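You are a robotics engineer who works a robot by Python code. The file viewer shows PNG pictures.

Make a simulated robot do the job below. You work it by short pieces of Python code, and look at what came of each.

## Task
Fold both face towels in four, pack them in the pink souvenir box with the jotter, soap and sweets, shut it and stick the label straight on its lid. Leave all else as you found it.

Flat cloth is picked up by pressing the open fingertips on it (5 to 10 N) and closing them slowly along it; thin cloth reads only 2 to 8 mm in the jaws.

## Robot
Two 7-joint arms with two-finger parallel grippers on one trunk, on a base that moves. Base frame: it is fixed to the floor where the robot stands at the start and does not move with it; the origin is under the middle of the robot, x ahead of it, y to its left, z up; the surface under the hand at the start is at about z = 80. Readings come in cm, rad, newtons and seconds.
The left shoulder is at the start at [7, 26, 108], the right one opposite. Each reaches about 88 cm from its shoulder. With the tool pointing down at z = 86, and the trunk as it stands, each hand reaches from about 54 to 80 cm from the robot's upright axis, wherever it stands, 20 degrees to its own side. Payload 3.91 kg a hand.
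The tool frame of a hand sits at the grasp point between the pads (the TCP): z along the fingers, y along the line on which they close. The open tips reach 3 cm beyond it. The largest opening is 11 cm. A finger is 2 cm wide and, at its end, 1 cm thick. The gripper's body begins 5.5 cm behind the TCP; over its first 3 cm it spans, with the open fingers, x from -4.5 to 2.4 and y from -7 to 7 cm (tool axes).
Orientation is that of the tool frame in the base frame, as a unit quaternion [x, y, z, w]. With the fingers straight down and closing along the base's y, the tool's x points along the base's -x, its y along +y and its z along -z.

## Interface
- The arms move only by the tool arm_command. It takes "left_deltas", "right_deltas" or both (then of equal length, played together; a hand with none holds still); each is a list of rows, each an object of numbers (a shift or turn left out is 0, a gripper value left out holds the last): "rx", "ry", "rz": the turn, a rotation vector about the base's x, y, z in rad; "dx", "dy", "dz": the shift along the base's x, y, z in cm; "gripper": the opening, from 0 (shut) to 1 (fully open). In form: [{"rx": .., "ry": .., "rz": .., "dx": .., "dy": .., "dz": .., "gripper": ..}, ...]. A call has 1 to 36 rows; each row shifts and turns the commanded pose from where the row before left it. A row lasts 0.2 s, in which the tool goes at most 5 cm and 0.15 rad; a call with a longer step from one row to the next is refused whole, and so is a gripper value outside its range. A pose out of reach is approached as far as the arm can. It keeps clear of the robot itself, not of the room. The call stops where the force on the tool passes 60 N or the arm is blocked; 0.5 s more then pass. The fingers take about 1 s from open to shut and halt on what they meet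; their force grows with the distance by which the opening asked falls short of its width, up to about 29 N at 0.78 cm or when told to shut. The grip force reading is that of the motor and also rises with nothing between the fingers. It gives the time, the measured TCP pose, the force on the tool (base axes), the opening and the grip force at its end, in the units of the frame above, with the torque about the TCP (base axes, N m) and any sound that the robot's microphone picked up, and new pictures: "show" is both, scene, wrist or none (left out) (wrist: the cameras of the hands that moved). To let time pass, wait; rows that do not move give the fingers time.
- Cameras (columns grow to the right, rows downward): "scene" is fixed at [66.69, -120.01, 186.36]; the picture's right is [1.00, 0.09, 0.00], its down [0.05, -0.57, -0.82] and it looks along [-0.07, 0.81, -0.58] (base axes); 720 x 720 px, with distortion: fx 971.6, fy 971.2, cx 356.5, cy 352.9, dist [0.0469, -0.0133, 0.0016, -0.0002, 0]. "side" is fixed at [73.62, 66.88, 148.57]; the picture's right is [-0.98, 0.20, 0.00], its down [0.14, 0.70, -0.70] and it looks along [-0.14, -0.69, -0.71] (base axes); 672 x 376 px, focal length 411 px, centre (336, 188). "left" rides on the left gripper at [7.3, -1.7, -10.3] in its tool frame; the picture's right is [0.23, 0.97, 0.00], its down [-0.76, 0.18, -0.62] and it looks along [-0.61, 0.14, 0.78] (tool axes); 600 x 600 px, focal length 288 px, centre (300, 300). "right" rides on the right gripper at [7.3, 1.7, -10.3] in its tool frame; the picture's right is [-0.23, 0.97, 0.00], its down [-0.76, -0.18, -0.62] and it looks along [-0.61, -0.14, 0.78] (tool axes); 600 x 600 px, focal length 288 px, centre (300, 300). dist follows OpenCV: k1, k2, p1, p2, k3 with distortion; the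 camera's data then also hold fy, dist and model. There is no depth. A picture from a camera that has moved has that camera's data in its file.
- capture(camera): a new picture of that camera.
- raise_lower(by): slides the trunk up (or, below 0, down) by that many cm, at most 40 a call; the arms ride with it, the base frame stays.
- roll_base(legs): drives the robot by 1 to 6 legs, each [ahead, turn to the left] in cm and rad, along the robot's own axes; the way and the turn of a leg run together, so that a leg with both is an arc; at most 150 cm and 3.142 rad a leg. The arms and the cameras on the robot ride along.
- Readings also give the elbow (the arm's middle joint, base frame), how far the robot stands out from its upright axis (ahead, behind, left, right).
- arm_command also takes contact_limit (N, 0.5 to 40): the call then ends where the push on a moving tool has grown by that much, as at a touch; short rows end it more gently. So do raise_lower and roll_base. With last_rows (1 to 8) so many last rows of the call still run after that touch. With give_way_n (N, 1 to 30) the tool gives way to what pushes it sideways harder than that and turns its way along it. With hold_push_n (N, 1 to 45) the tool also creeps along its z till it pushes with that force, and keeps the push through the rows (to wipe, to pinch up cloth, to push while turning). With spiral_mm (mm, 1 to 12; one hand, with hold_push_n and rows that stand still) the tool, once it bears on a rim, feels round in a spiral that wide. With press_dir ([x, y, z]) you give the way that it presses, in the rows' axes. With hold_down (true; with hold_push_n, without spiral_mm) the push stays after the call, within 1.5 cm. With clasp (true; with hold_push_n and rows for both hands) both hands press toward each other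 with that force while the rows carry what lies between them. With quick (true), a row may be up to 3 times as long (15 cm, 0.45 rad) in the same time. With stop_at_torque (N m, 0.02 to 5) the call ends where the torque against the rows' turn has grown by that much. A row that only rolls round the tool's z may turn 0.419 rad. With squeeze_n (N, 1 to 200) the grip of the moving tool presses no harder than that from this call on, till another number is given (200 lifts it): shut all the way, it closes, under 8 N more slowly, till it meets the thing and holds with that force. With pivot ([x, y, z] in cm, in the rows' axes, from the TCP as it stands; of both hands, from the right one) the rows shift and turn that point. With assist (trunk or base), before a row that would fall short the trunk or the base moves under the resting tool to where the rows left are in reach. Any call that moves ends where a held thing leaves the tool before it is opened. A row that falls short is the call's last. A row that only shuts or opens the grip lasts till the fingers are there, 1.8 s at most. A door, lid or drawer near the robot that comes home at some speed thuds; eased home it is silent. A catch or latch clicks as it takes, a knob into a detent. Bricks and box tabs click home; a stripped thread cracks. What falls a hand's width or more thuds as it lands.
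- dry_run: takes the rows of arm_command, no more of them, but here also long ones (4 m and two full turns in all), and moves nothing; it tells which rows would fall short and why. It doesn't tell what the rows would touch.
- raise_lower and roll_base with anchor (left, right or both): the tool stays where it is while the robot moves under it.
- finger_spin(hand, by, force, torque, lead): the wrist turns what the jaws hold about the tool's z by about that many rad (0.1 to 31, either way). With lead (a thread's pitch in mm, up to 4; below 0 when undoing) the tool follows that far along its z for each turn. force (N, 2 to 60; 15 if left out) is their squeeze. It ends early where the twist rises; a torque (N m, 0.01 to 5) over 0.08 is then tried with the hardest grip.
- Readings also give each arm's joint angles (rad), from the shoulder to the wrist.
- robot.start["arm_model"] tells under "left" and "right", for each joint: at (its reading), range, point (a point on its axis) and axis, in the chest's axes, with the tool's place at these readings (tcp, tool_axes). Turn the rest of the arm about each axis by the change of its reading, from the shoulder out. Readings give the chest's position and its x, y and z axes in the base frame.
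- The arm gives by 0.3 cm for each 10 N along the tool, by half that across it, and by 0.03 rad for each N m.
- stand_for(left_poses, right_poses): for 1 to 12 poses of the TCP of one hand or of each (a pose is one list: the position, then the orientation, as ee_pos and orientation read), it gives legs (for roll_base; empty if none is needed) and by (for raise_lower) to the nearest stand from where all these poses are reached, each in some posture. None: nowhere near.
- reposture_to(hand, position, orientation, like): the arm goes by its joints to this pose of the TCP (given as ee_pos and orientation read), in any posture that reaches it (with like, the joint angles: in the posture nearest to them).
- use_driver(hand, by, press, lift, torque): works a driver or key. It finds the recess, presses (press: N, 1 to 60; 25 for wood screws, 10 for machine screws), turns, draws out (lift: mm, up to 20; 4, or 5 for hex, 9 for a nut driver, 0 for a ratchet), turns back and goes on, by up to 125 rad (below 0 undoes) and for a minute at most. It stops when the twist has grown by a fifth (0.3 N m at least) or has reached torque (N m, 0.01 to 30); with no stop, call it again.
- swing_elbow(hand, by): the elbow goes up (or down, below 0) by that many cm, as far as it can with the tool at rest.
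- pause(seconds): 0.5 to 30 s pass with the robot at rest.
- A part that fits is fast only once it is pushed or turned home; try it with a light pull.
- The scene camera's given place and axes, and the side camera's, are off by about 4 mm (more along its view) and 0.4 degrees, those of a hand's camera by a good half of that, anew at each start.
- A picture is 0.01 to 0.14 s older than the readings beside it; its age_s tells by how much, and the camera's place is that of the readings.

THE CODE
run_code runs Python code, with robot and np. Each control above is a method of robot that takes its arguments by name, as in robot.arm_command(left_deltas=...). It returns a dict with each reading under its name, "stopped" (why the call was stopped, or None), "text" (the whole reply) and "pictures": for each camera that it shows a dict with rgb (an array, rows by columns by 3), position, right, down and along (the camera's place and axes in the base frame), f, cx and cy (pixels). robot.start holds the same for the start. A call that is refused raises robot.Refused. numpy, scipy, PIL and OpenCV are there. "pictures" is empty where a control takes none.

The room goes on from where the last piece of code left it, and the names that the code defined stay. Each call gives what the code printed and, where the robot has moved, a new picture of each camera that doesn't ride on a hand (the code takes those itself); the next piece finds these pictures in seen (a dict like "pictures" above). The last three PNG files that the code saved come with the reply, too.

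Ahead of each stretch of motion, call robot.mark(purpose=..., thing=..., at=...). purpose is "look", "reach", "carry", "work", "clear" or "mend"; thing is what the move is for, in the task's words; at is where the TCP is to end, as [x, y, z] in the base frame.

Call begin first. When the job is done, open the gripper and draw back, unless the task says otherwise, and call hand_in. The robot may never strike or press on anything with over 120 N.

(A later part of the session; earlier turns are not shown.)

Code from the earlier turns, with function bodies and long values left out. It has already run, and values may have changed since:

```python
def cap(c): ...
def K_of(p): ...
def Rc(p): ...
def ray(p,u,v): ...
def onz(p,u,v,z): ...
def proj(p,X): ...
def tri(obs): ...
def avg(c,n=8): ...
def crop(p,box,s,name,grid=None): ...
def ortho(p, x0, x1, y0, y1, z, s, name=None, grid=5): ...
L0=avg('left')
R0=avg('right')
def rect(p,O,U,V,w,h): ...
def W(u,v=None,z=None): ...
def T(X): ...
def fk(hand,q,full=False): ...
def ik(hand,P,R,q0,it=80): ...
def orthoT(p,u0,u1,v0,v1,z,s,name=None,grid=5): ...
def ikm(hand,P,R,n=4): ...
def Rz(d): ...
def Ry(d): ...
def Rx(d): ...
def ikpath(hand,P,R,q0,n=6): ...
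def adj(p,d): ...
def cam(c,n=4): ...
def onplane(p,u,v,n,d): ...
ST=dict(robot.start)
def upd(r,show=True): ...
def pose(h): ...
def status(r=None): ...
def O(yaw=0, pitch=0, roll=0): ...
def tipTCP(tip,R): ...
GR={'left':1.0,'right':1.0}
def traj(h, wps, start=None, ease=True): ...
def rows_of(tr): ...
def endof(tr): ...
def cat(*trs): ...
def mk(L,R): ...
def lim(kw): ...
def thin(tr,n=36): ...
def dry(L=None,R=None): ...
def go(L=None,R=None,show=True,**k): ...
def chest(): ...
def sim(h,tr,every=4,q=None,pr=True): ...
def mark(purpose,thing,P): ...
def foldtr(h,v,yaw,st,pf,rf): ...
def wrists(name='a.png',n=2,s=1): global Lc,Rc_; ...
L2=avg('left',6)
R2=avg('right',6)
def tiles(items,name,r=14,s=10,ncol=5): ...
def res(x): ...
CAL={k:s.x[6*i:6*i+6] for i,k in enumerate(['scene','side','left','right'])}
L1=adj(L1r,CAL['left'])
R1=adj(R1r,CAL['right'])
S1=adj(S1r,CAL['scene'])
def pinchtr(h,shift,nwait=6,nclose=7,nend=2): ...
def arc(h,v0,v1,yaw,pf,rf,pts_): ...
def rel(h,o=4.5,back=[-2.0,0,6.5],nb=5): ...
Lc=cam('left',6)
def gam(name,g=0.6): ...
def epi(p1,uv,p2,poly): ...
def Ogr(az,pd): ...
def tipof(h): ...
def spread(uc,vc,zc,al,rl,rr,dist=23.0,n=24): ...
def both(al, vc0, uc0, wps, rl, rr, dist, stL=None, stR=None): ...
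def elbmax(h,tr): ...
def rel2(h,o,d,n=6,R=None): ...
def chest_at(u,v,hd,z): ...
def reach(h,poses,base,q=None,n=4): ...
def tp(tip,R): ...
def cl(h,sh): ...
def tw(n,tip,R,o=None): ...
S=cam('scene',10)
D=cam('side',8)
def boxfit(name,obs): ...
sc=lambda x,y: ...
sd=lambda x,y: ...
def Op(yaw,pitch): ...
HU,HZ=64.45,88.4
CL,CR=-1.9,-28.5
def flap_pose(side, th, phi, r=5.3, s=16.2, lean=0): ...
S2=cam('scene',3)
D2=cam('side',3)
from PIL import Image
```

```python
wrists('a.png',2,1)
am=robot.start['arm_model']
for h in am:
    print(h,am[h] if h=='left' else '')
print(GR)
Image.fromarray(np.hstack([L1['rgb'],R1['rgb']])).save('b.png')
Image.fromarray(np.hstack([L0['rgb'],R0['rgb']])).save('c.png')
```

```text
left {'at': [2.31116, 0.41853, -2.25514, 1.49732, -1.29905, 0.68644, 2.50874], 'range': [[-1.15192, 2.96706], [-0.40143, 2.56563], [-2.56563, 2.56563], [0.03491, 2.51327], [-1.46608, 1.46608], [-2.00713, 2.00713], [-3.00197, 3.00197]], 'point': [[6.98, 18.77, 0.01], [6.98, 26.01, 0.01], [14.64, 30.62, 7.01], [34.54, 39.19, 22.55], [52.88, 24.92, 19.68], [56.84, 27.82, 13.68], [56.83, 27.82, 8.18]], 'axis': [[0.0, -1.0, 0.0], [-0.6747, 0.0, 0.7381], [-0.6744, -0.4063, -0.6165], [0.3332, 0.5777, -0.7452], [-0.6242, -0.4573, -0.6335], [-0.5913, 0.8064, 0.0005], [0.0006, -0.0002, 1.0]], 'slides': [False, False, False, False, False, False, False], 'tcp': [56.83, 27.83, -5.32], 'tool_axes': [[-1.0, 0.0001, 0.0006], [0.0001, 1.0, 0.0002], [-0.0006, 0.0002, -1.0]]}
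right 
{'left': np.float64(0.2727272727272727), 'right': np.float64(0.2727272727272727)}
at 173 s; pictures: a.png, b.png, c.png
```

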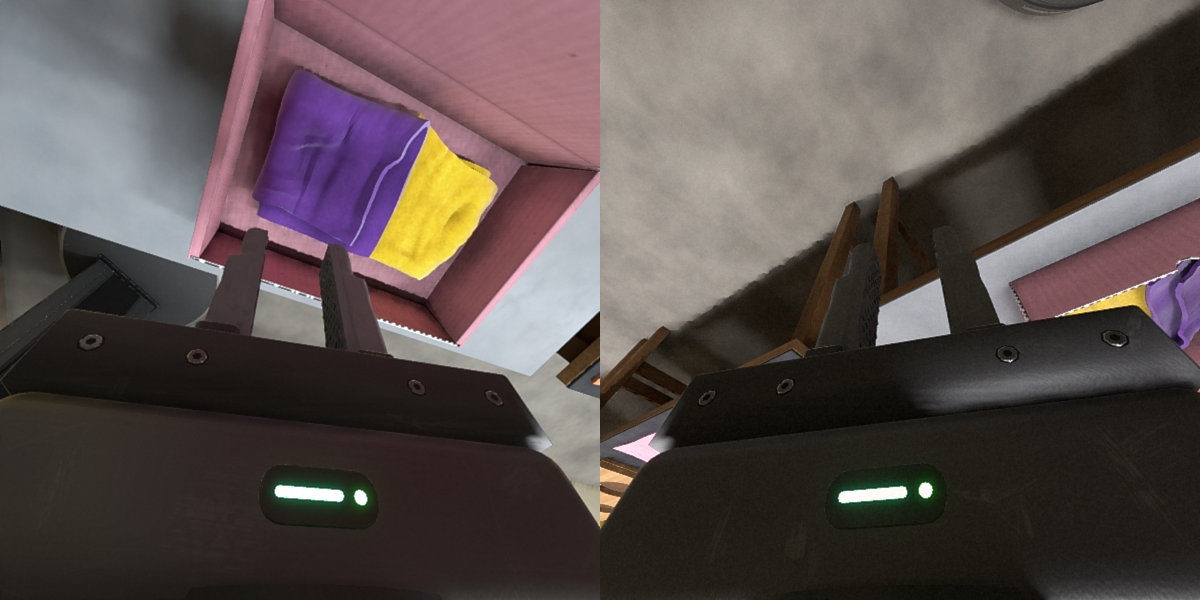

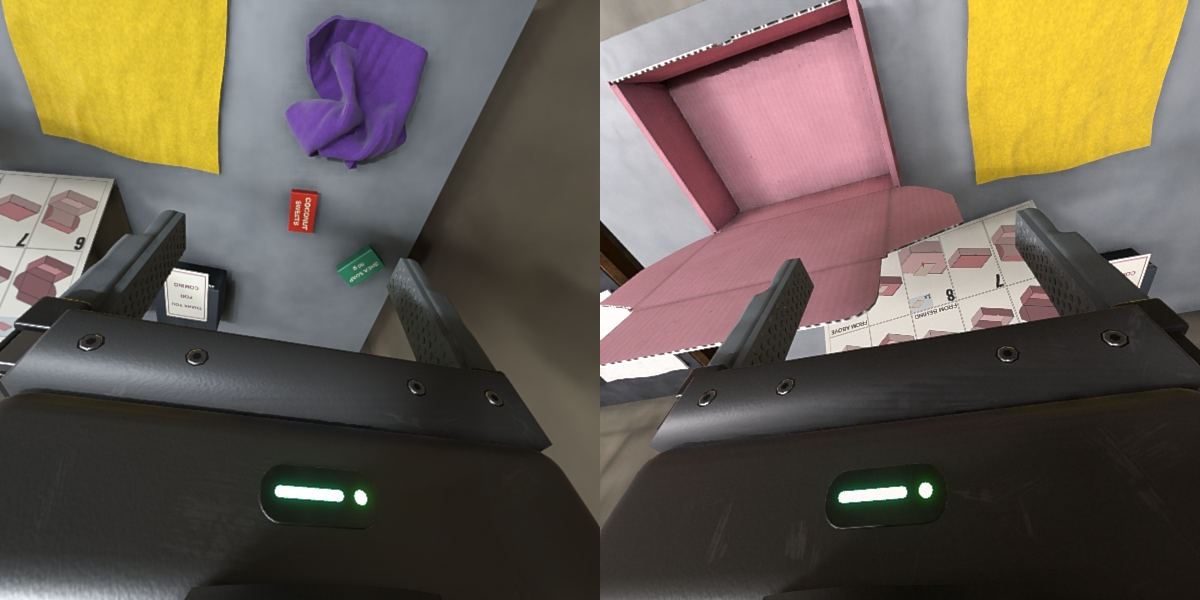

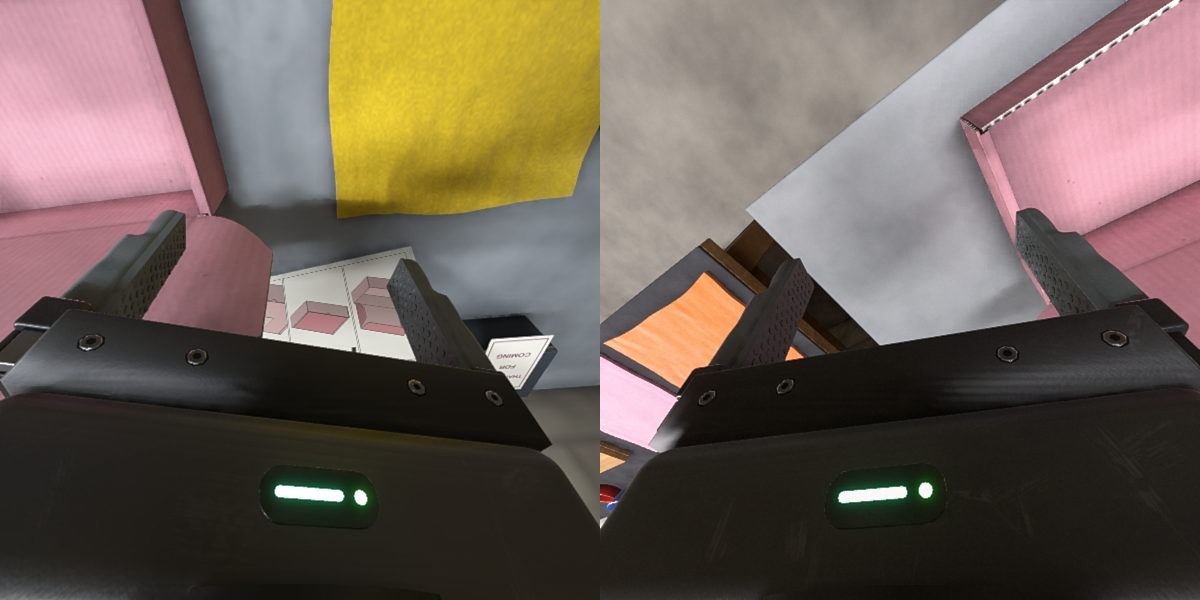

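```python
crop(S2,(0,380,260,720),3,'a.png',20)
crop(L1,(140,240,260,350),8,'b.png',10)
crop(L0,(460,300,580,410),8,'c.png',10)
for nm,p in [('L0',L0),('L1',L1),('R1',R1),('L2',L2),('R2',R2)]: print(nm,T(p['position']),T(p['along']))
```

```text
L0 [ 55.4    8.23 113.08] [ 0.62 -0.07 -0.78]
L1 [ 54.16  47.37 130.08] [ 0.61  0.14 -0.78]
R1 [ 52.22   2.78 129.9 ] [ 0.6  -0.15 -0.78]
L2 [ 65.58  39.98 106.42] [ 0.14 -0.61 -0.78]
R2 [ 65.77   9.4  106.37] [ 0.14  0.61 -0.78]
at 173 s; pictures: a.png, b.png, c.png
```

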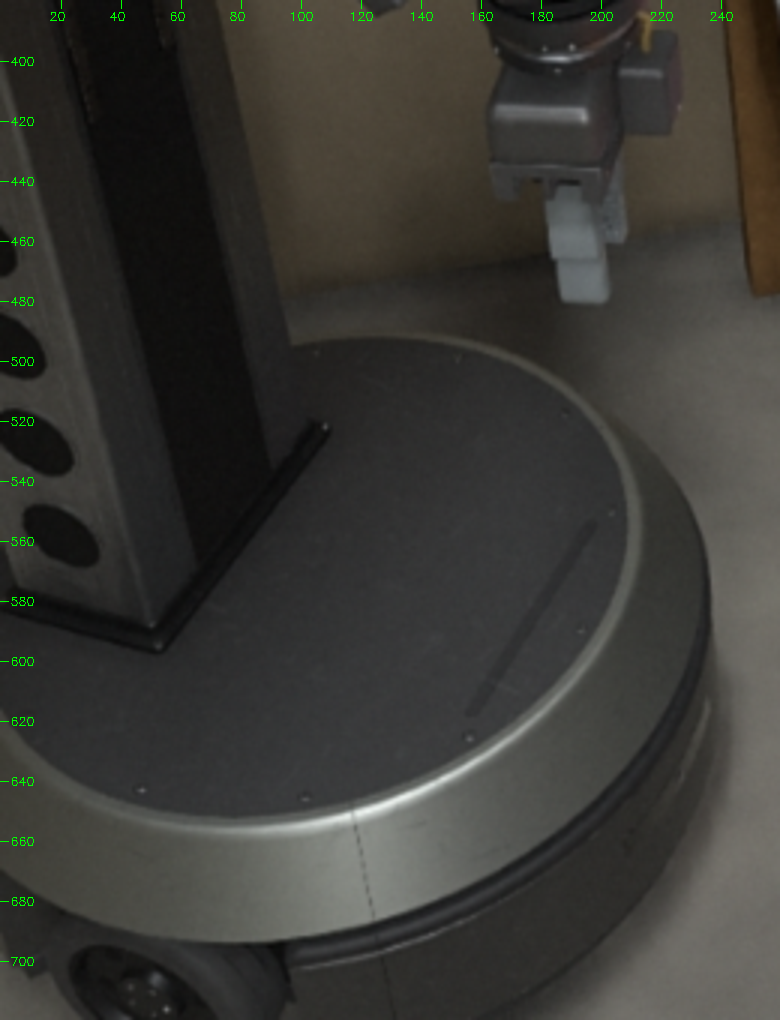

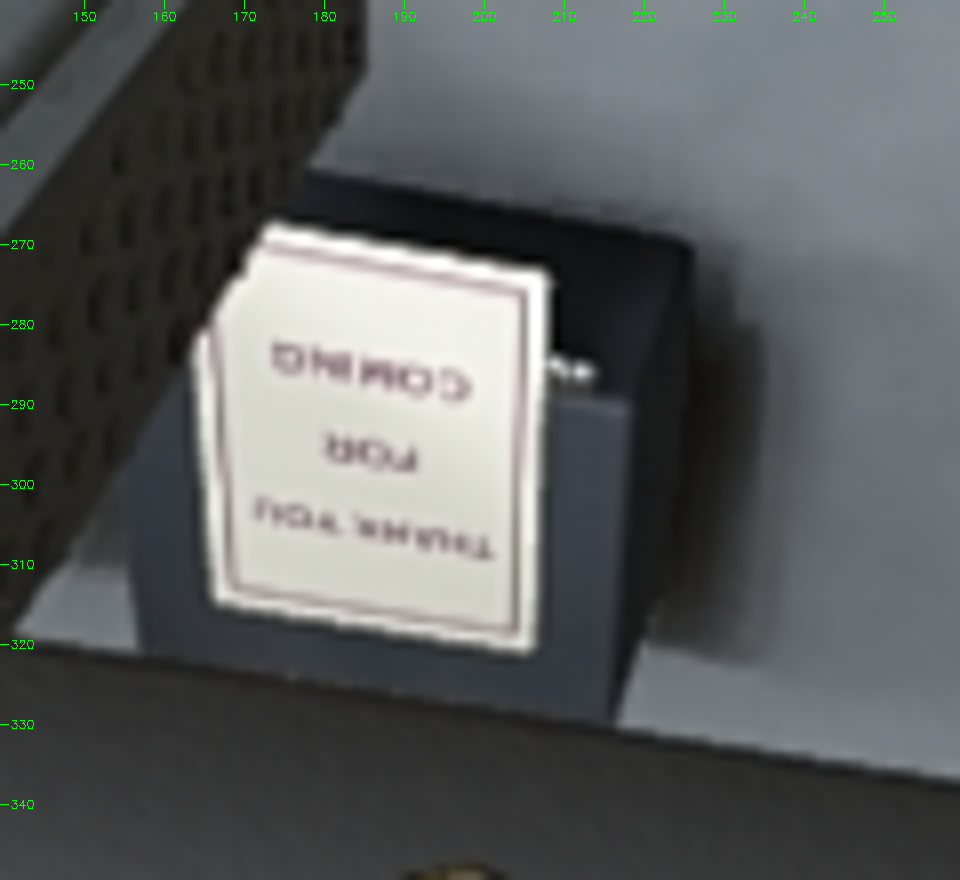

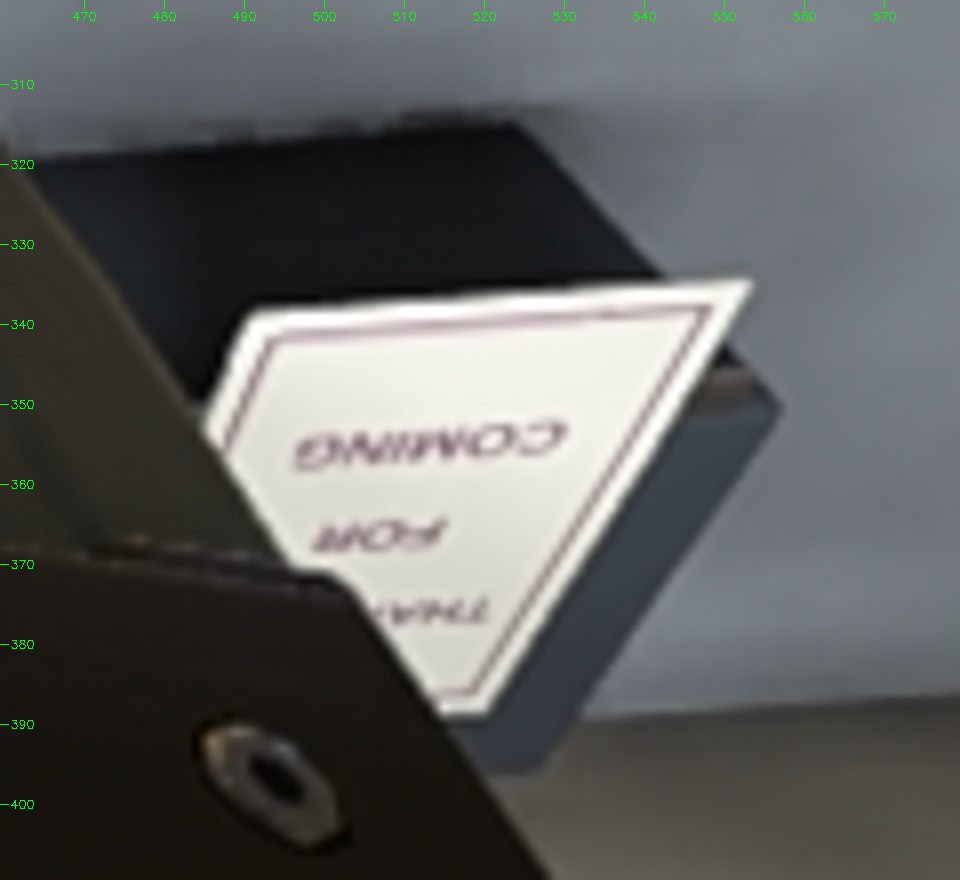

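```python
L0c=adj(L0,CAL['left'])
for nm,a,b in [('near-left',(207.8,273.2),(553.3,334.3)),('far-left',(205.8,320.7),(519.5,388.3)),('block top near-left',(218,289.5),(557,350)),('block top far-left',(215.5,331),(526,396)),('block foot near-left',(226,269.5),(523.5,314.5))]:
    X,res=tri([(L1,*a),(L0c,*b)]);print(nm,T(X),res)
for z in (90,92,94):
    print(z,T(onz(L0c,490.5,338,z)),T(onz(L1,166.3,314.5,z)))
x,y,a=ST['robot x, y, heading']
def rob(X): return Rz(-np.degrees(a))@(np.array(X)-[x,y,0])
for z in (20,25,30,35):
    print(z,rob(onz(S2,52,595,z)),rob(onz(S2,107,522,z)),'rim',rob(onz(S2,210,560,z)),rob(onz(S2,80,654,z)),rob(onz(S2,125,492,z)))
```

```text
near-left [85.02 37.58 87.34] [array([-0.1,  0.3]), array([ 0. , -0.4])]
far-left [96.58 37.4  87.44] [array([-0.1,  0.1]), array([ 0. , -0.2])]
block top near-left [88.33 39.46 87.26] [array([-0.1,  0.2]), array([ 0. , -0.3])]
block top far-left [99.23 39.38 87.26] [array([ 0. , -0.1]), array([-0. ,  0.2])]
block foot near-left [88.58 39.54 79.94] [array([ 0. , -0.1]), array([-0. ,  0.1])]
90 [81.8  27.65 90.  ] [93.92 30.86 90.  ]
92 [79.5  25.99 92.  ] [91.94 31.68 92.  ]
94 [77.21 24.33 94.  ] [89.95 32.5  94.  ]
20 [-9.52 -7.12 20.  ] [-9.88 15.94 20.  ] rim [18.57 12.93 20.  ] [  4.77 -18.53  20.  ] [-11.1   26.26  20.  ]
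25 [ -6.18 -10.53  25.  ] [-6.52 11.83 25.  ] rim [21.06  8.91 25.  ] [  7.68 -21.6   25.  ] [-7.71 21.85 25.  ]
30 [ -2.84 -13.94  30.  ] [-3.17  7.72 30.  ] rim [23.56  4.9  30.  ] [ 10.59 -24.66  30.  ] [-4.32 17.43 30.  ]
35 [  0.5  -17.35  35.  ] [ 0.18  3.62 35.  ] rim [26.05  0.88 35.  ] [ 13.5  -27.73  35.  ] [-0.93 13.02 35.  ]
at 173 s; pictures: none, as the robot has not moved
```

```python
SOAP=np.array([81.4,65.6,80.05]);SWE=np.array([73.0,52.1,80.05]);JOT=np.array([79.2,-42.4,80.05])
def Otilt(yaw,tilt):
    # tilt about the closing axis; fingers lean toward heading 'yaw'
    return Rz(yaw)@O(0,tilt)
def r2t(base,p): return np.array([base[0],base[1],0])+Rz(base[2])@np.array(p,float)
cur=(4.82,21.74,-33.5,125.06)
for b in [(24,25,25),(26,26,30),(28,26,30),(30,26,33),(30,29,30),(32,28,35),(28,22,35),(32,24,40)]:
    base=(*b,125.06)
    out=[]
    for tilt in (0,10):
        R=Otilt(-37.6,tilt)
        ps=[(r2t(b,(50,22,100)),O(b[2]-120)),(r2t(b,(52,20,100)),O(b[2]-70)),tp(SOAP+[0,0,10],R),tp(SOAP+[0,0,.4],R)]
        o=reach('left',ps,base);out.append('L%d e%.3f/%.3f elbv %.0f'%(tilt,o[-2][0],o[-1][0],max(o[-1][1][1],o[-2][1][1])))
    R=O(96.5)
    ps=[(r2t(b,(42,-14,100)),O(b[2]+50)),tp(SWE+[0,0,10],R),tp(SWE+[0,0,.4],R)]
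    o=reach('right',ps,base);out.append('R e%.3f/%.3f elb %s'%(o[-2][0],o[-1][0],o[-1][1]))
    print(b,Rz(-b[2])@(SOAP-[b[0],b[1],80.05]),Rz(-b[2])@(SWE-[b[0],b[1],80.05]),out)
```

```text
(24, 25, 25) [69.18 12.54  0.  ] [55.86  3.85  0.  ] ['L0 e0.000/0.071 elbv 58', 'L10 e0.000/0.000 elbv 68', 'R e0.000/0.000 elb [ 67.94  31.06 120.52]']
(26, 26, 30) [67.78  6.59  0.  ] [53.75 -0.9   0.  ] ['L0 e0.001/0.080 elbv 58', 'L10 e0.000/0.000 elbv 68', 'R e0.000/0.000 elb [ 73.89  31.39 121.52]']
(28, 26, 30) [66.05  7.59  0.  ] [52.02  0.1   0.  ] ['L0 e0.001/0.001 elbv 63', 'L10 e0.001/0.000 elbv 71', 'R e0.000/0.000 elb [ 75.68  31.65 121.59]']
(30, 26, 33) [64.68  5.22  0.  ] [50.28 -1.53  0.  ] ['L0 e0.000/0.001 elbv 64', 'L10 e0.001/0.000 elbv 71', 'R e0.000/0.000 elb [ 78.81  32.5  121.73]']
(30, 29, 30) [62.81  6.    0.  ] [48.79 -1.49  0.  ] ['L0 e0.000/0.000 elbv 69', 'L10 e0.000/0.000 elbv 75', 'R e0.000/0.000 elb [ 79.26  32.73 121.79]']
(32, 28, 35) [62.03  2.47  0.  ] [47.41 -3.78  0.  ] ['L0 e0.000/0.000 elbv 67', 'L10 e0.000/0.000 elbv 74', 'R e0.000/0.000 elb [ 82.37  34.07 121.75]']
(28, 22, 35) [68.75  5.09  0.  ] [54.13 -1.15  0.  ] ['L0 e0.055/0.120 elbv 59', 'L10 e0.001/0.000 elbv 62', 'R e0.000/0.000 elb [ 75.34  31.43 121.41]']
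(32, 24, 40) [64.58  0.11  0.  ] [49.47 -4.83  0.  ] ['L0 e0.001/0.033 elbv 59', 'L10 e0.000/0.000 elbv 67', 'R e0.000/0.000 elb [ 82.13  33.91 121.76]']
at 173 s; pictures: none, as the robot has not moved
```

```python
b0=(4.82,21.74,-33.5);bg=(27,26,28)
def t2r(b,p): return Rz(-b[2])@(np.array(p,float)-[b[0],b[1],0])
for Lp,yl in [((48,5,101),-65),((50,3,101),-65),((50,0,101),-65),((50,2,101),-90)]:
    yw=b0[2]+yl
    L=traj('left',[(14,r2t(b0,Lp),O(yw),8.5)])
    q=sim('left',L,pr=False);c,A=chest();pw=T(fk('left',q,True)[2]@A.T+c)
    e=t2r(b0,pw[3]);print(Lp,yl,'elbow rob',e,'at goods',r2t(bg,e),q,elbmax('left',L)[:,2].max())
    R=Otilt(-37.6,5)
    o=reach('left',[tp(SOAP+[0,0,8],R),tp(SOAP+[0,0,.4],R)],(*bg,125.06),q=q,n=10);print('   ',[(round(a,3),b) for a,b,c in o])
Rr=traj('right',[(14,r2t(b0,(42,-15,101)),O(b0[2]+68),9.5)])
sim('right',Rr,7)
```

```text
(48, 5, 101) -65 elbow rob [ 43.85  27.86 132.11] at goods [ 52.64  71.19 132.11] [ 1.77  0.13 -1.78  1.76 -1.35  0.16  2.05] 0.0009296446815000343
    [(np.float64(0.0), array([ 55.92,  66.98, 123.92])), (np.float64(0.001), array([ 56.39,  63.87, 117.97]))]
(50, 3, 101) -65 elbow rob [ 43.97  25.53 131.81] at goods [ 53.84  69.19 131.81] [ 1.77  0.07 -1.79  1.62 -1.36  0.19  1.98] 0.0009728443668148033
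    [(np.float64(0.0), array([ 55.92,  66.98, 123.88])), (np.float64(0.001), array([ 56.39,  63.84, 117.93]))]
(50, 0, 101) -65 elbow rob [ 43.89  22.58 131.53] at goods [ 55.16  66.54 131.53] [ 1.76 -0.01 -1.77  1.54 -1.37  0.19  1.98] 0.0009974061872297507
    [(np.float64(0.0), array([ 55.92,  66.97, 123.85])), (np.float64(0.001), array([ 56.39,  63.83, 117.91]))]
(50, 2, 101) -90 elbow rob [ 43.75  24.34 132.84] at goods [ 54.2   68.03 132.84] [ 1.8   0.04 -1.84  1.61 -1.31  0.22  1.56] 0.0006675672808979457
    [(np.float64(0.0), array([ 55.92,  66.96, 123.72])), (np.float64(0.001), array([ 56.39,  63.75, 117.81]))]
0 [ 25.7  -34.72 100.97] e0.000 [ 1.93  0.84 -2.05  1.93 -1.3   0.16  2.36] elb [  3.56 -40.36 133.37] j5 [ 25.27 -33.74 127.62]
7 [ 28.63 -24.34 100.99] e0.000 [ 1.91  0.64 -1.99  2.12 -1.25  0.13  2.29] elb [ 10.59 -37.86 134.52] j5 [ 27.96 -23.74 127.66]
14 [ 31.56 -13.95 101.  ] e0.000 [ 1.89  0.37 -1.92  2.18 -1.22  0.11  2.17] elb [ 19.1  -32.44 135.36] j5 [ 30.75 -13.64 127.69]
at 173 s; pictures: none, as the robot has not moved
```

```python
b0=(4.82,21.74,-33.5)
L=traj('left',[(10,r2t(b0,(50,0,101)),O(b0[2]-65),8.5)])
Rr=traj('right',[(10,r2t(b0,(41,-19,101)),O(b0[2]+68),10)])
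dry(L,Rr)
mark('reach','soap and sweets',L[0][-1])
go(L,Rr)
e=t2r(b0,T(ST['left_elbow']));print('elbow at goods',r2t(bg,e))
```

```text
{'left_deltas': (10, np.float64(0.76), np.float64(0.155)), 'right_deltas': (10, np.float64(2.7), np.float64(0.114))}
every row is in reach
Traceback (most recent call last):
  File "code87", line 7, in <module>
    go(L,Rr)
    ~~^^^^^^
  File "code14", line 50, in go
    kw=mk(L,R);r=robot.arm_command(**kw,**k)
                 ~~~~~~~~~~~~~~~~~^^^^^^^^^^
Refused: row 5 steps farther than a row can; nothing moved
at 173 s; pictures: scene, side
```

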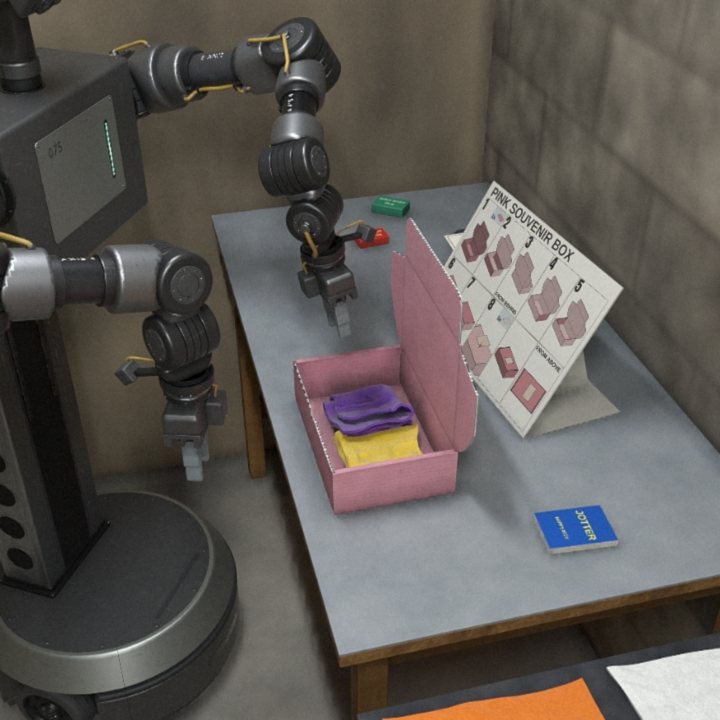

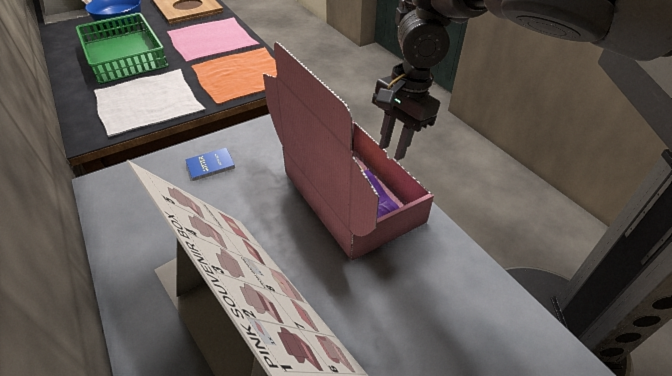

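```python
L=traj('left',[(11,r2t(b0,(50,0,101)),O(b0[2]-65),8.5)])
Rr=traj('right',[(11,r2t(b0,(41,-19,101)),O(b0[2]+68),10)])
print(lim(mk(L,Rr)))
mark('reach','soap and sweets',L[0][-1])
go(L,Rr)
e=t2r(b0,T(ST['left_elbow']));eg=r2t(bg,e);print('elbow at goods',eg)
if eg[1]<68.5:
    d=np.array(bg[:2])-b0[:2];hd=np.degrees(np.arctan2(d[1],d[0]))
    mark('reach','soap and sweets',r2t(bg,(50,0,101)))
    upd(robot.roll_base(legs=[[0,float(np.radians(hd-b0[2]))],[float(np.linalg.norm(d)),0],[0,float(np.radians(bg[2]-hd))]]))
    wrists('a.png',3)
```

```text
{'left_deltas': (11, np.float64(0.7), np.float64(0.142)), 'right_deltas': (11, np.float64(2.48), np.float64(0.105))}
t 175.9 stopped: None
  > left joints allow a turn about the tool's z of: [5.236, -1.047]
  > right joints allow a turn about the tool's z of: [0.873, -5.061]
left [ 46.45  -5.84 100.97] z [-0.  0. -1.] x [0.14 0.99 0.  ] F [-0.12  0.25  0.  ] open 8.47 grip 0.1 elbow [ 53.16  16.24 134.  ] q [ 1.84 -0.02 -1.9   1.57 -1.24  0.27  2.03]
right [ 28.56 -16.68 101.01] z [ 0.  0. -1.] x [-0.82 -0.57  0.  ] F [-0.03 -0.09  0.2 ] open 9.96 grip 0.0 elbow [ 15.79 -34.77 135.6 ] q [ 1.91  0.48 -1.96  2.27 -1.21  0.09  2.13]
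base [ 4.83 21.74] -33.5 chest z 125.06 out [56.0, 28.0, 32.0, 48.0]
elbow at goods [ 54.89  65.86 134.  ]
t 181.3 stopped: None
left [ 70.75  49.22 101.  ] z [-0. -0. -1.] x [-0.8   0.61 -0.  ] F [-0.34  0.23  0.  ] open 8.47 grip 0.1 elbow [ 54.6   65.76 134.  ] q [ 1.84 -0.02 -1.9   1.57 -1.24  0.27  2.03]
right [ 71.6   28.24 100.99] z [ 0.  0. -1.] x [ 0.1  -0.99 -0.  ] F [ 0.09 -0.03  0.1 ] open 9.96 grip 0.1 elbow [ 81.12   8.36 136.1 ] q [ 1.93  0.48 -1.98  2.27 -1.19  0.09  2.13]
base [27.11 25.86] 27.9 chest z 125.07 out [56.0, 28.0, 32.0, 48.0]
at 181 s; pictures: scene, side, a.png
```

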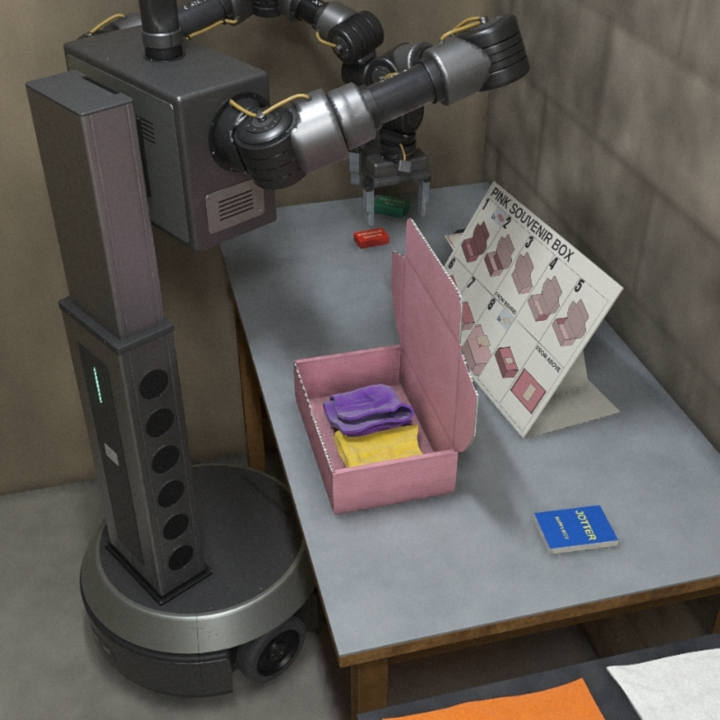

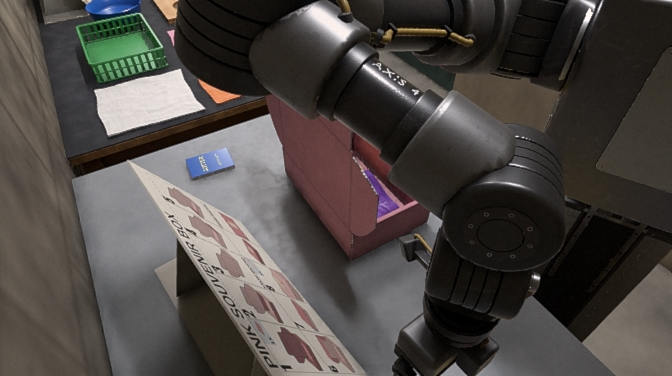

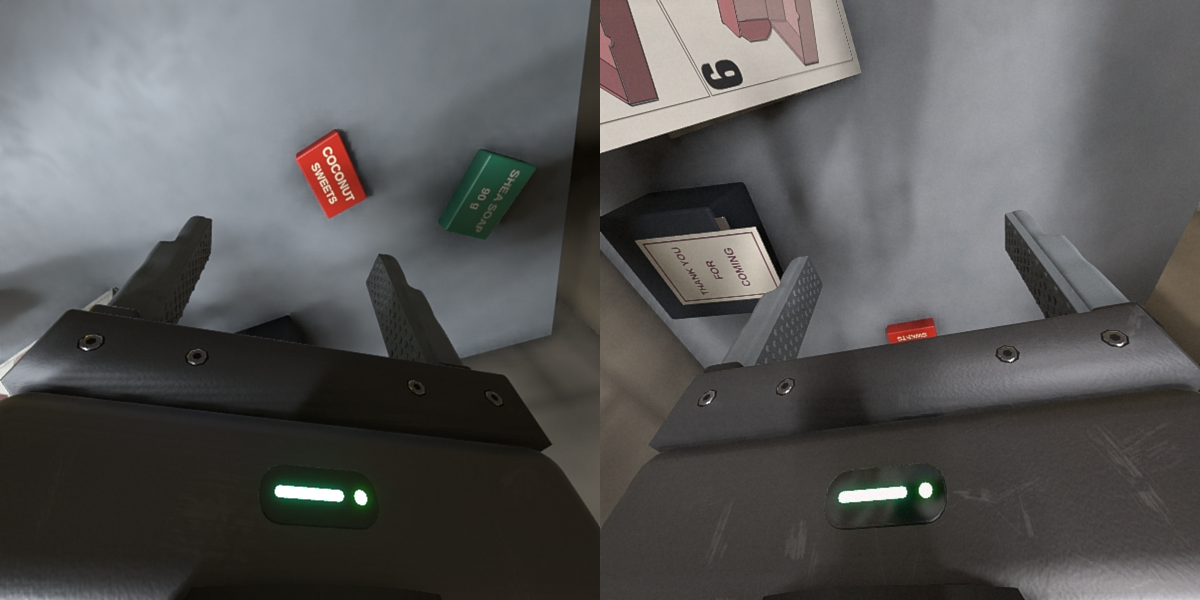

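```python
L3,R3=Lc,Rc_
a1=orthoT(L3,74,89,58,73,82.1,40,None,1);a2=orthoT(L3,65.5,80.5,44.5,59.5,81.7,40,None,1)
Image.fromarray(np.hstack([a1,a2])).save('a.png')
orthoT(R3,82,102,24,42,87.35,45,'b.png',1)
crop(R3,(0,170,220,340),5,'c.png',20)
```

```text
at 181 s; pictures: a.png, b.png, c.png
```

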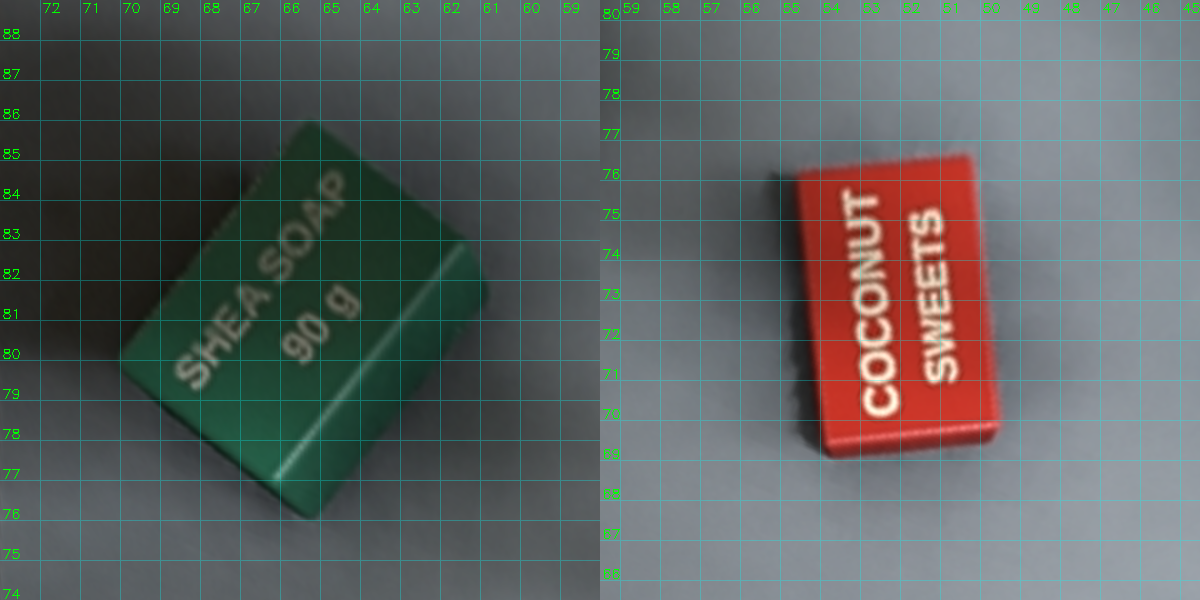

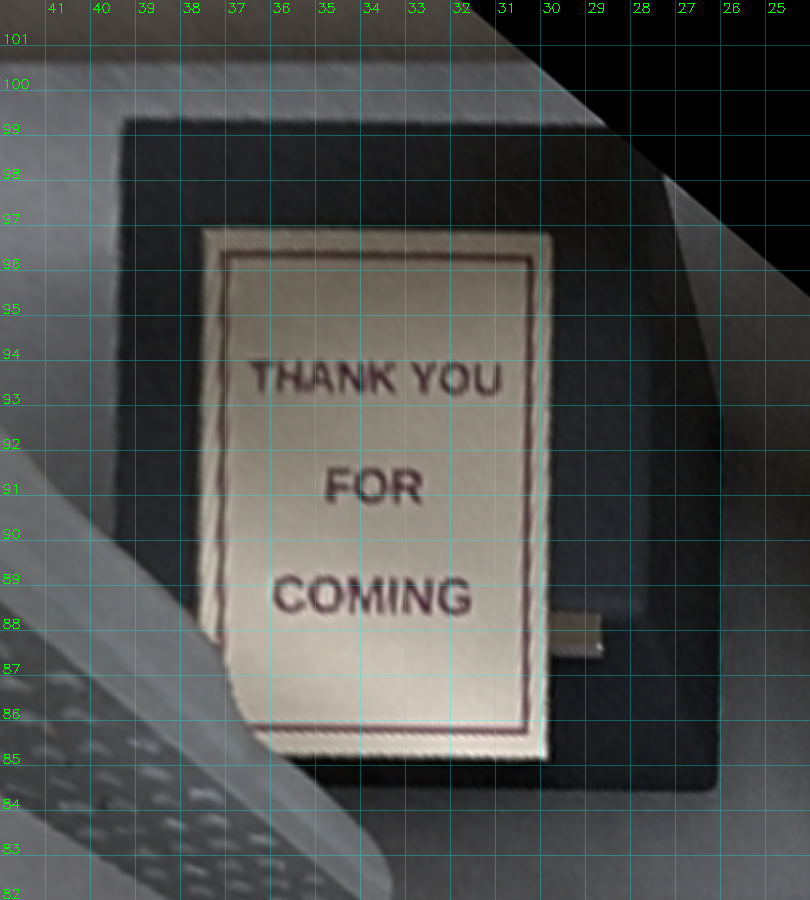

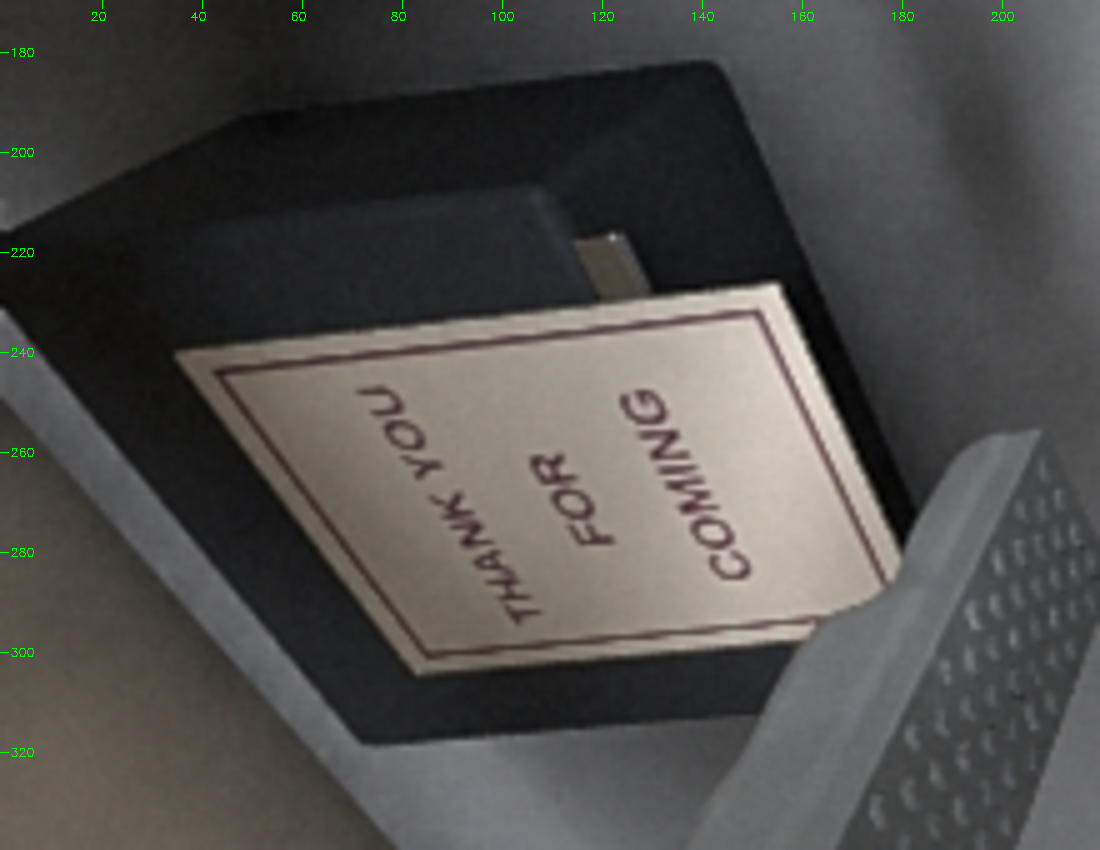

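```python
SOAP=np.array([81.48,65.7,80.05]);SWE=np.array([73.08,52.04,80.05])
bg=(27.11,25.86,27.9)
RS=Otilt(-38.6,5);RW=O(96)
L=traj('left',[tw(10,SOAP+[0,0,17],RS,8),tw(6,SOAP+[0,0,17],RS,8)])
Rr=traj('right',[(3,[71.8,31,100.7],RW,None),tw(8,SWE+[0,-0.3,7],RW,9.5),tw(5,SWE+[0,0,.4],RW,9.5)])
ql=sim('left',L,4);qr=sim('right',Rr,4);dry(L,Rr)
L2_=traj('left',[tw(10,SOAP+[0,0,.45],RS,8)],start=endof(L));ql=sim('left',L2_,5,q=ql)
L3_=traj('left',[tw(5,SOAP+[0,-1,8],RS,8),(11,r2t(bg,(44,-3,101)),Otilt(bg[2]-80,5),None)],start=endof(L2_));ql=sim('left',L3_,2,q=ql)
R3_=traj('right',[tw(4,SWE+[0,-1,6],RW),(8,r2t(bg,(38,-24,101)),O(bg[2]+80),None)],start=endof(Rr));qr=sim('right',R3_,4,q=qr)
for u0 in (5,7,9):
    base=(u0,-15.2,0,125.06)
    o=reach('left',[tp([55.5,-8.5,90],Otilt(-90,5)),tp([55.5,-8.5,82.5],Otilt(-90,5))],base,q=ql);print(u0,'L',[(round(a,3),b) for a,b,c in o])
    ps=[tp([55.5,-15.3,90],O(90)),tp([55.5,-15.3,83],O(90))]
    for pt in (10,15,20):
        RJ=Rz(-4.5)@O(180,pt)
        o=reach('right',ps+[tp([54,-42,93],O(135,pt)),tp(JOT+[0,0,8],RJ),tp(JOT+[0,0,.4],RJ),tp([54,-42,93],O(180,pt)),tp([55.5,-22,82.5],O(180,pt))],base,q=qr);print(u0,pt,'R',[float(round(a,3)) for a,b,c in o])
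```

```text
0 [ 70.75  49.22 101.  ] e0.000 [ 1.84 -0.02 -1.9   1.57 -1.24  0.27  2.03] elb [ 54.68  65.74 134.  ] j5 [ 68.95  48.36 127.48]
4 [ 74.46  55.08 100.66] e0.000 [ 1.83  0.03 -1.97  1.4  -1.19  0.31  1.81] elb [ 53.96  67.69 133.51] j5 [ 71.93  54.17 127.01]
8 [ 80.18  64.13 100.14] e0.000 [ 1.79  0.   -2.13  0.98 -1.13  0.5   1.46] elb [ 54.59  67.19 131.7 ] j5 [ 76.71  62.18 125.9 ]
12 [ 81.28  65.86 100.04] e0.001 [ 1.78 -0.02 -2.18  0.87 -1.11  0.56  1.39] elb [ 54.97  66.6  131.02] j5 [ 77.55  63.62 125.57]
16 [ 81.28  65.86 100.04] e0.001 [ 1.78 -0.02 -2.18  0.87 -1.11  0.56  1.39] elb [ 54.97  66.6  131.02] j5 [ 77.55  63.62 125.57]
0 [ 71.6   28.24 100.99] e0.000 [ 1.93  0.48 -1.98  2.27 -1.19  0.09  2.13] elb [ 81.14   8.33 136.05] j5 [ 71.04  27.74 127.7 ]
4 [ 71.92  32.85 100.27] e0.000 [ 1.89  0.37 -1.97  2.13 -1.18  0.11  2.11] elb [ 80.77  12.69 135.44] j5 [ 71.23  32.32 126.95]
8 [72.74 45.94 94.86] e0.000 [ 1.75  0.04 -2.    1.62 -1.14  0.16  1.96] elb [ 77.47  24.58 130.62] j5 [ 71.65  45.35 121.5 ]
12 [73.08 51.84 88.52] e0.001 [ 1.62 -0.14 -2.09  1.27 -1.08  0.2   1.83] elb [ 73.96  30.33 125.31] j5 [ 71.64  51.28 115.11]
16 [73.08 52.04 83.45] e0.000 [ 1.52 -0.18 -2.15  1.16 -1.02  0.17  1.78] elb [ 72.97  31.21 121.5 ] j5 [ 71.8   51.62 110.07]
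{'left_deltas': (16, np.float64(2.92), np.float64(0.011)), 'right_deltas': (16, np.float64(3.88), np.float64(0.002))}
every row is in reach
0 [ 81.28  65.86 100.04] e0.001 [ 1.78 -0.02 -2.18  0.87 -1.11  0.56  1.39] elb [ 54.97  66.6  131.02] j5 [ 77.55  63.62 125.57]
5 [81.28 65.86 91.76] e0.000 [ 1.62 -0.04 -2.22  0.79 -1.01  0.5   1.39] elb [ 55.73  65.98 125.22] j5 [ 77.75  63.96 117.51]
10 [81.28 65.86 83.49] e0.000 [ 1.44 -0.13 -2.34  0.55 -0.9   0.56  1.36] elb [ 56.17  62.88 118.23] j5 [ 77.69  63.56 109.04]
0 [81.28 65.86 83.49] e0.000 [ 1.44 -0.13 -2.34  0.55 -0.9   0.56  1.36] elb [ 56.17  62.88 118.23] j5 [ 77.69  63.56 109.04]
2 [81.28 65.67 85.59] e0.000 [ 1.49 -0.1  -2.29  0.64 -0.94  0.52  1.36] elb [ 56.14  63.96 120.2 ] j5 [ 77.78  63.62 111.28]
4 [81.28 65.18 89.51] e0.000 [ 1.58 -0.06 -2.23  0.75 -0.99  0.49  1.38] elb [ 55.96  65.31 123.5 ] j5 [ 77.81  63.39 115.32]
6 [80.95 64.1  92.24] e0.000 [ 1.64 -0.04 -2.18  0.86 -1.03  0.45  1.41] elb [ 55.66  66.14 125.86] j5 [ 77.48  62.6  118.15]
8 [78.74 60.5  94.71] e0.000 [ 1.7   0.02 -2.08  1.11 -1.07  0.34  1.51] elb [ 54.73  67.91 128.52] j5 [ 75.41  59.99 120.93]
10 [75.28 55.27 97.08] e0.000 [ 1.75  0.05 -1.98  1.38 -1.12  0.24  1.66] elb [ 54.07  68.66 130.68] j5 [ 72.19  55.7  123.48]
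12 [71.57 49.82 99.09] e0.000 [ 1.79  0.04 -1.9   1.59 -1.16  0.19  1.83] elb [ 54.14  67.93 132.24] j5 [ 68.72  50.87 125.57]
14 [ 68.61  45.54 100.48] e0.000 [ 1.81 -0.   -1.84  1.73 -1.18  0.16  1.95] elb [ 54.58  66.43 133.28] j5 [ 65.92  46.94 126.98]
16 [ 67.4  43.8 101. ] e0.000 [ 1.82 -0.03 -1.82  1.77 -1.19  0.16  1.98] elb [ 54.82  65.61 133.7 ] j5 [ 64.78  45.34 127.51]
0 [73.08 52.04 83.45] e0.000 [ 1.52 -0.18 -2.15  1.16 -1.02  0.17  1.78] elb [ 72.97  31.21 121.5 ] j5 [ 71.8   51.62 110.07]
4 [73.08 51.04 89.05] e0.000 [ 1.63 -0.11 -2.08  1.31 -1.08  0.19  1.84] elb [ 74.55  29.6  125.81] j5 [ 71.76  50.51 115.66]
8 [72.5  36.31 96.47] e0.000 [ 1.81  0.27 -2.01  1.98 -1.14  0.07  1.95] elb [ 80.58  16.37 132.69] j5 [ 72.05  36.   123.19]
12 [ 71.92  22.43 101.  ] e0.000 [ 1.97  0.63 -2.04  2.39 -1.18  0.06  1.87] elb [ 80.99   2.51 136.27] j5 [ 71.56  22.16 127.72]
5 L [(np.float64(0.0), array([ 49.54,  14.94, 128.79])), (np.float64(0.0), array([ 49.78,  13.84, 123.36]))]
5 10 R [0.0, 0.0, 0.001, 0.0, 0.011, 0.0, 0.0]
5 15 R [0.0, 0.0, 0.001, 0.0, 0.0, 0.0, 0.0]
5 20 R [0.0, 0.0, 0.001, 0.0, 0.0, 0.0, 0.0]
7 L [(np.float64(0.0), array([ 51.49,  15.36, 128.75])), (np.float64(0.0), array([ 51.74,  14.32, 123.24]))]
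7 10 R [0.0, 0.0, 0.001, 0.0, 0.0, 0.0, 0.0]
7 15 R [0.0, 0.0, 0.001, 0.0, 0.0, 0.0, 0.0]
7 20 R [0.0, 0.0, 0.001, 0.0, 0.0, 0.0, 0.0]
9 L [(np.float64(0.0), array([ 53.47,  15.62, 128.68])), (np.float64(0.0), array([ 53.7 ,  14.66, 123.06]))]
9 10 R [0.0, 0.0, 0.001, 0.0, 0.0, 0.0, 0.0]
9 15 R [0.0, 0.0, 0.001, 0.0, 0.0, 0.0, 0.0]
9 20 R [0.0, 0.0, 0.0, 0.001, 0.0, 0.0, 0.0]
at 181 s; pictures: scene, side
```

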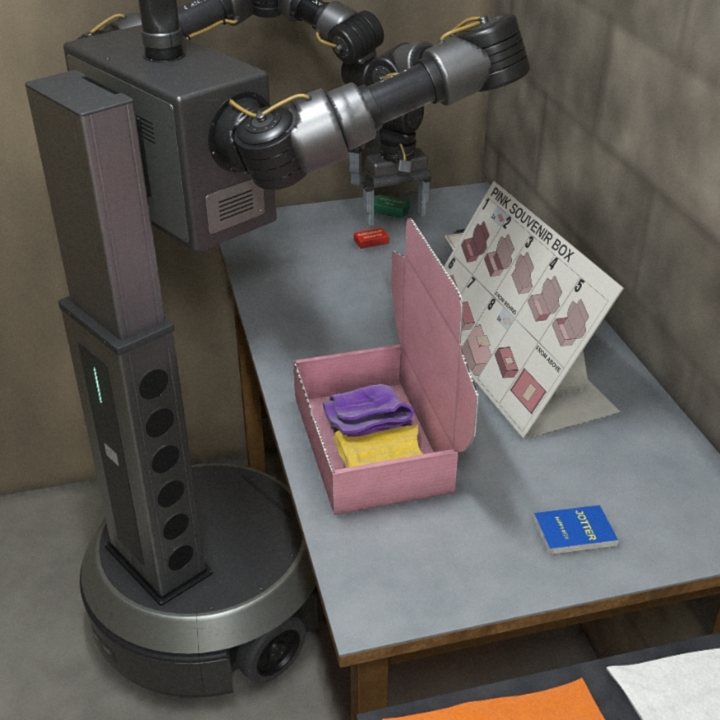

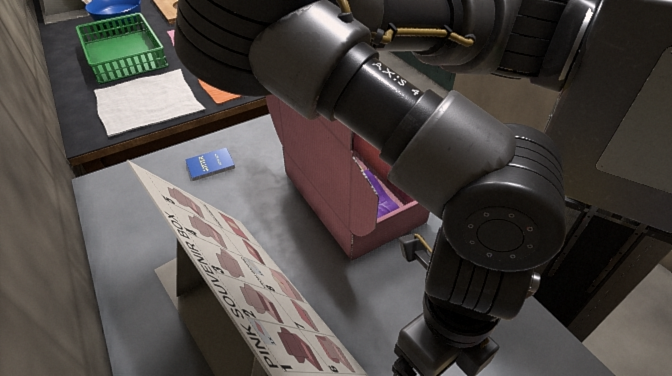

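```python
mark('reach','sweets',Rr[0][-1])
go(L,Rr)
wrists('a.png',2)
```

```text
t 184.8 stopped: None
  > left joints allow a turn about the tool's z of: [4.712, -1.92]
  > right joints allow a turn about the tool's z of: [1.571, -5.061]
left [ 81.25  65.93 100.05] z [ 0.07 -0.05 -1.  ] x [-0.78  0.62 -0.09] F [-0.16 -0.16  0.4 ] open 8.17 grip 0.1 elbow [ 54.93  66.69 130.7 ] q [ 1.77 -0.02 -2.15  0.86 -1.14  0.54  1.37]
right [73.06 52.09 83.5 ] z [-0.  0. -1.] x [ 0.1  -0.99 -0.  ] F [-0.07 -0.19  0.3 ] open 9.66 grip 0.1 elbow [ 73.02  31.22 121.4 ] q [ 1.52 -0.17 -2.14  1.16 -1.03  0.17  1.77]
base [27.11 25.86] 27.9 chest z 124.96 out [73.0, 28.0, 33.0, 33.0]
at 185 s; pictures: scene, side, a.png
```

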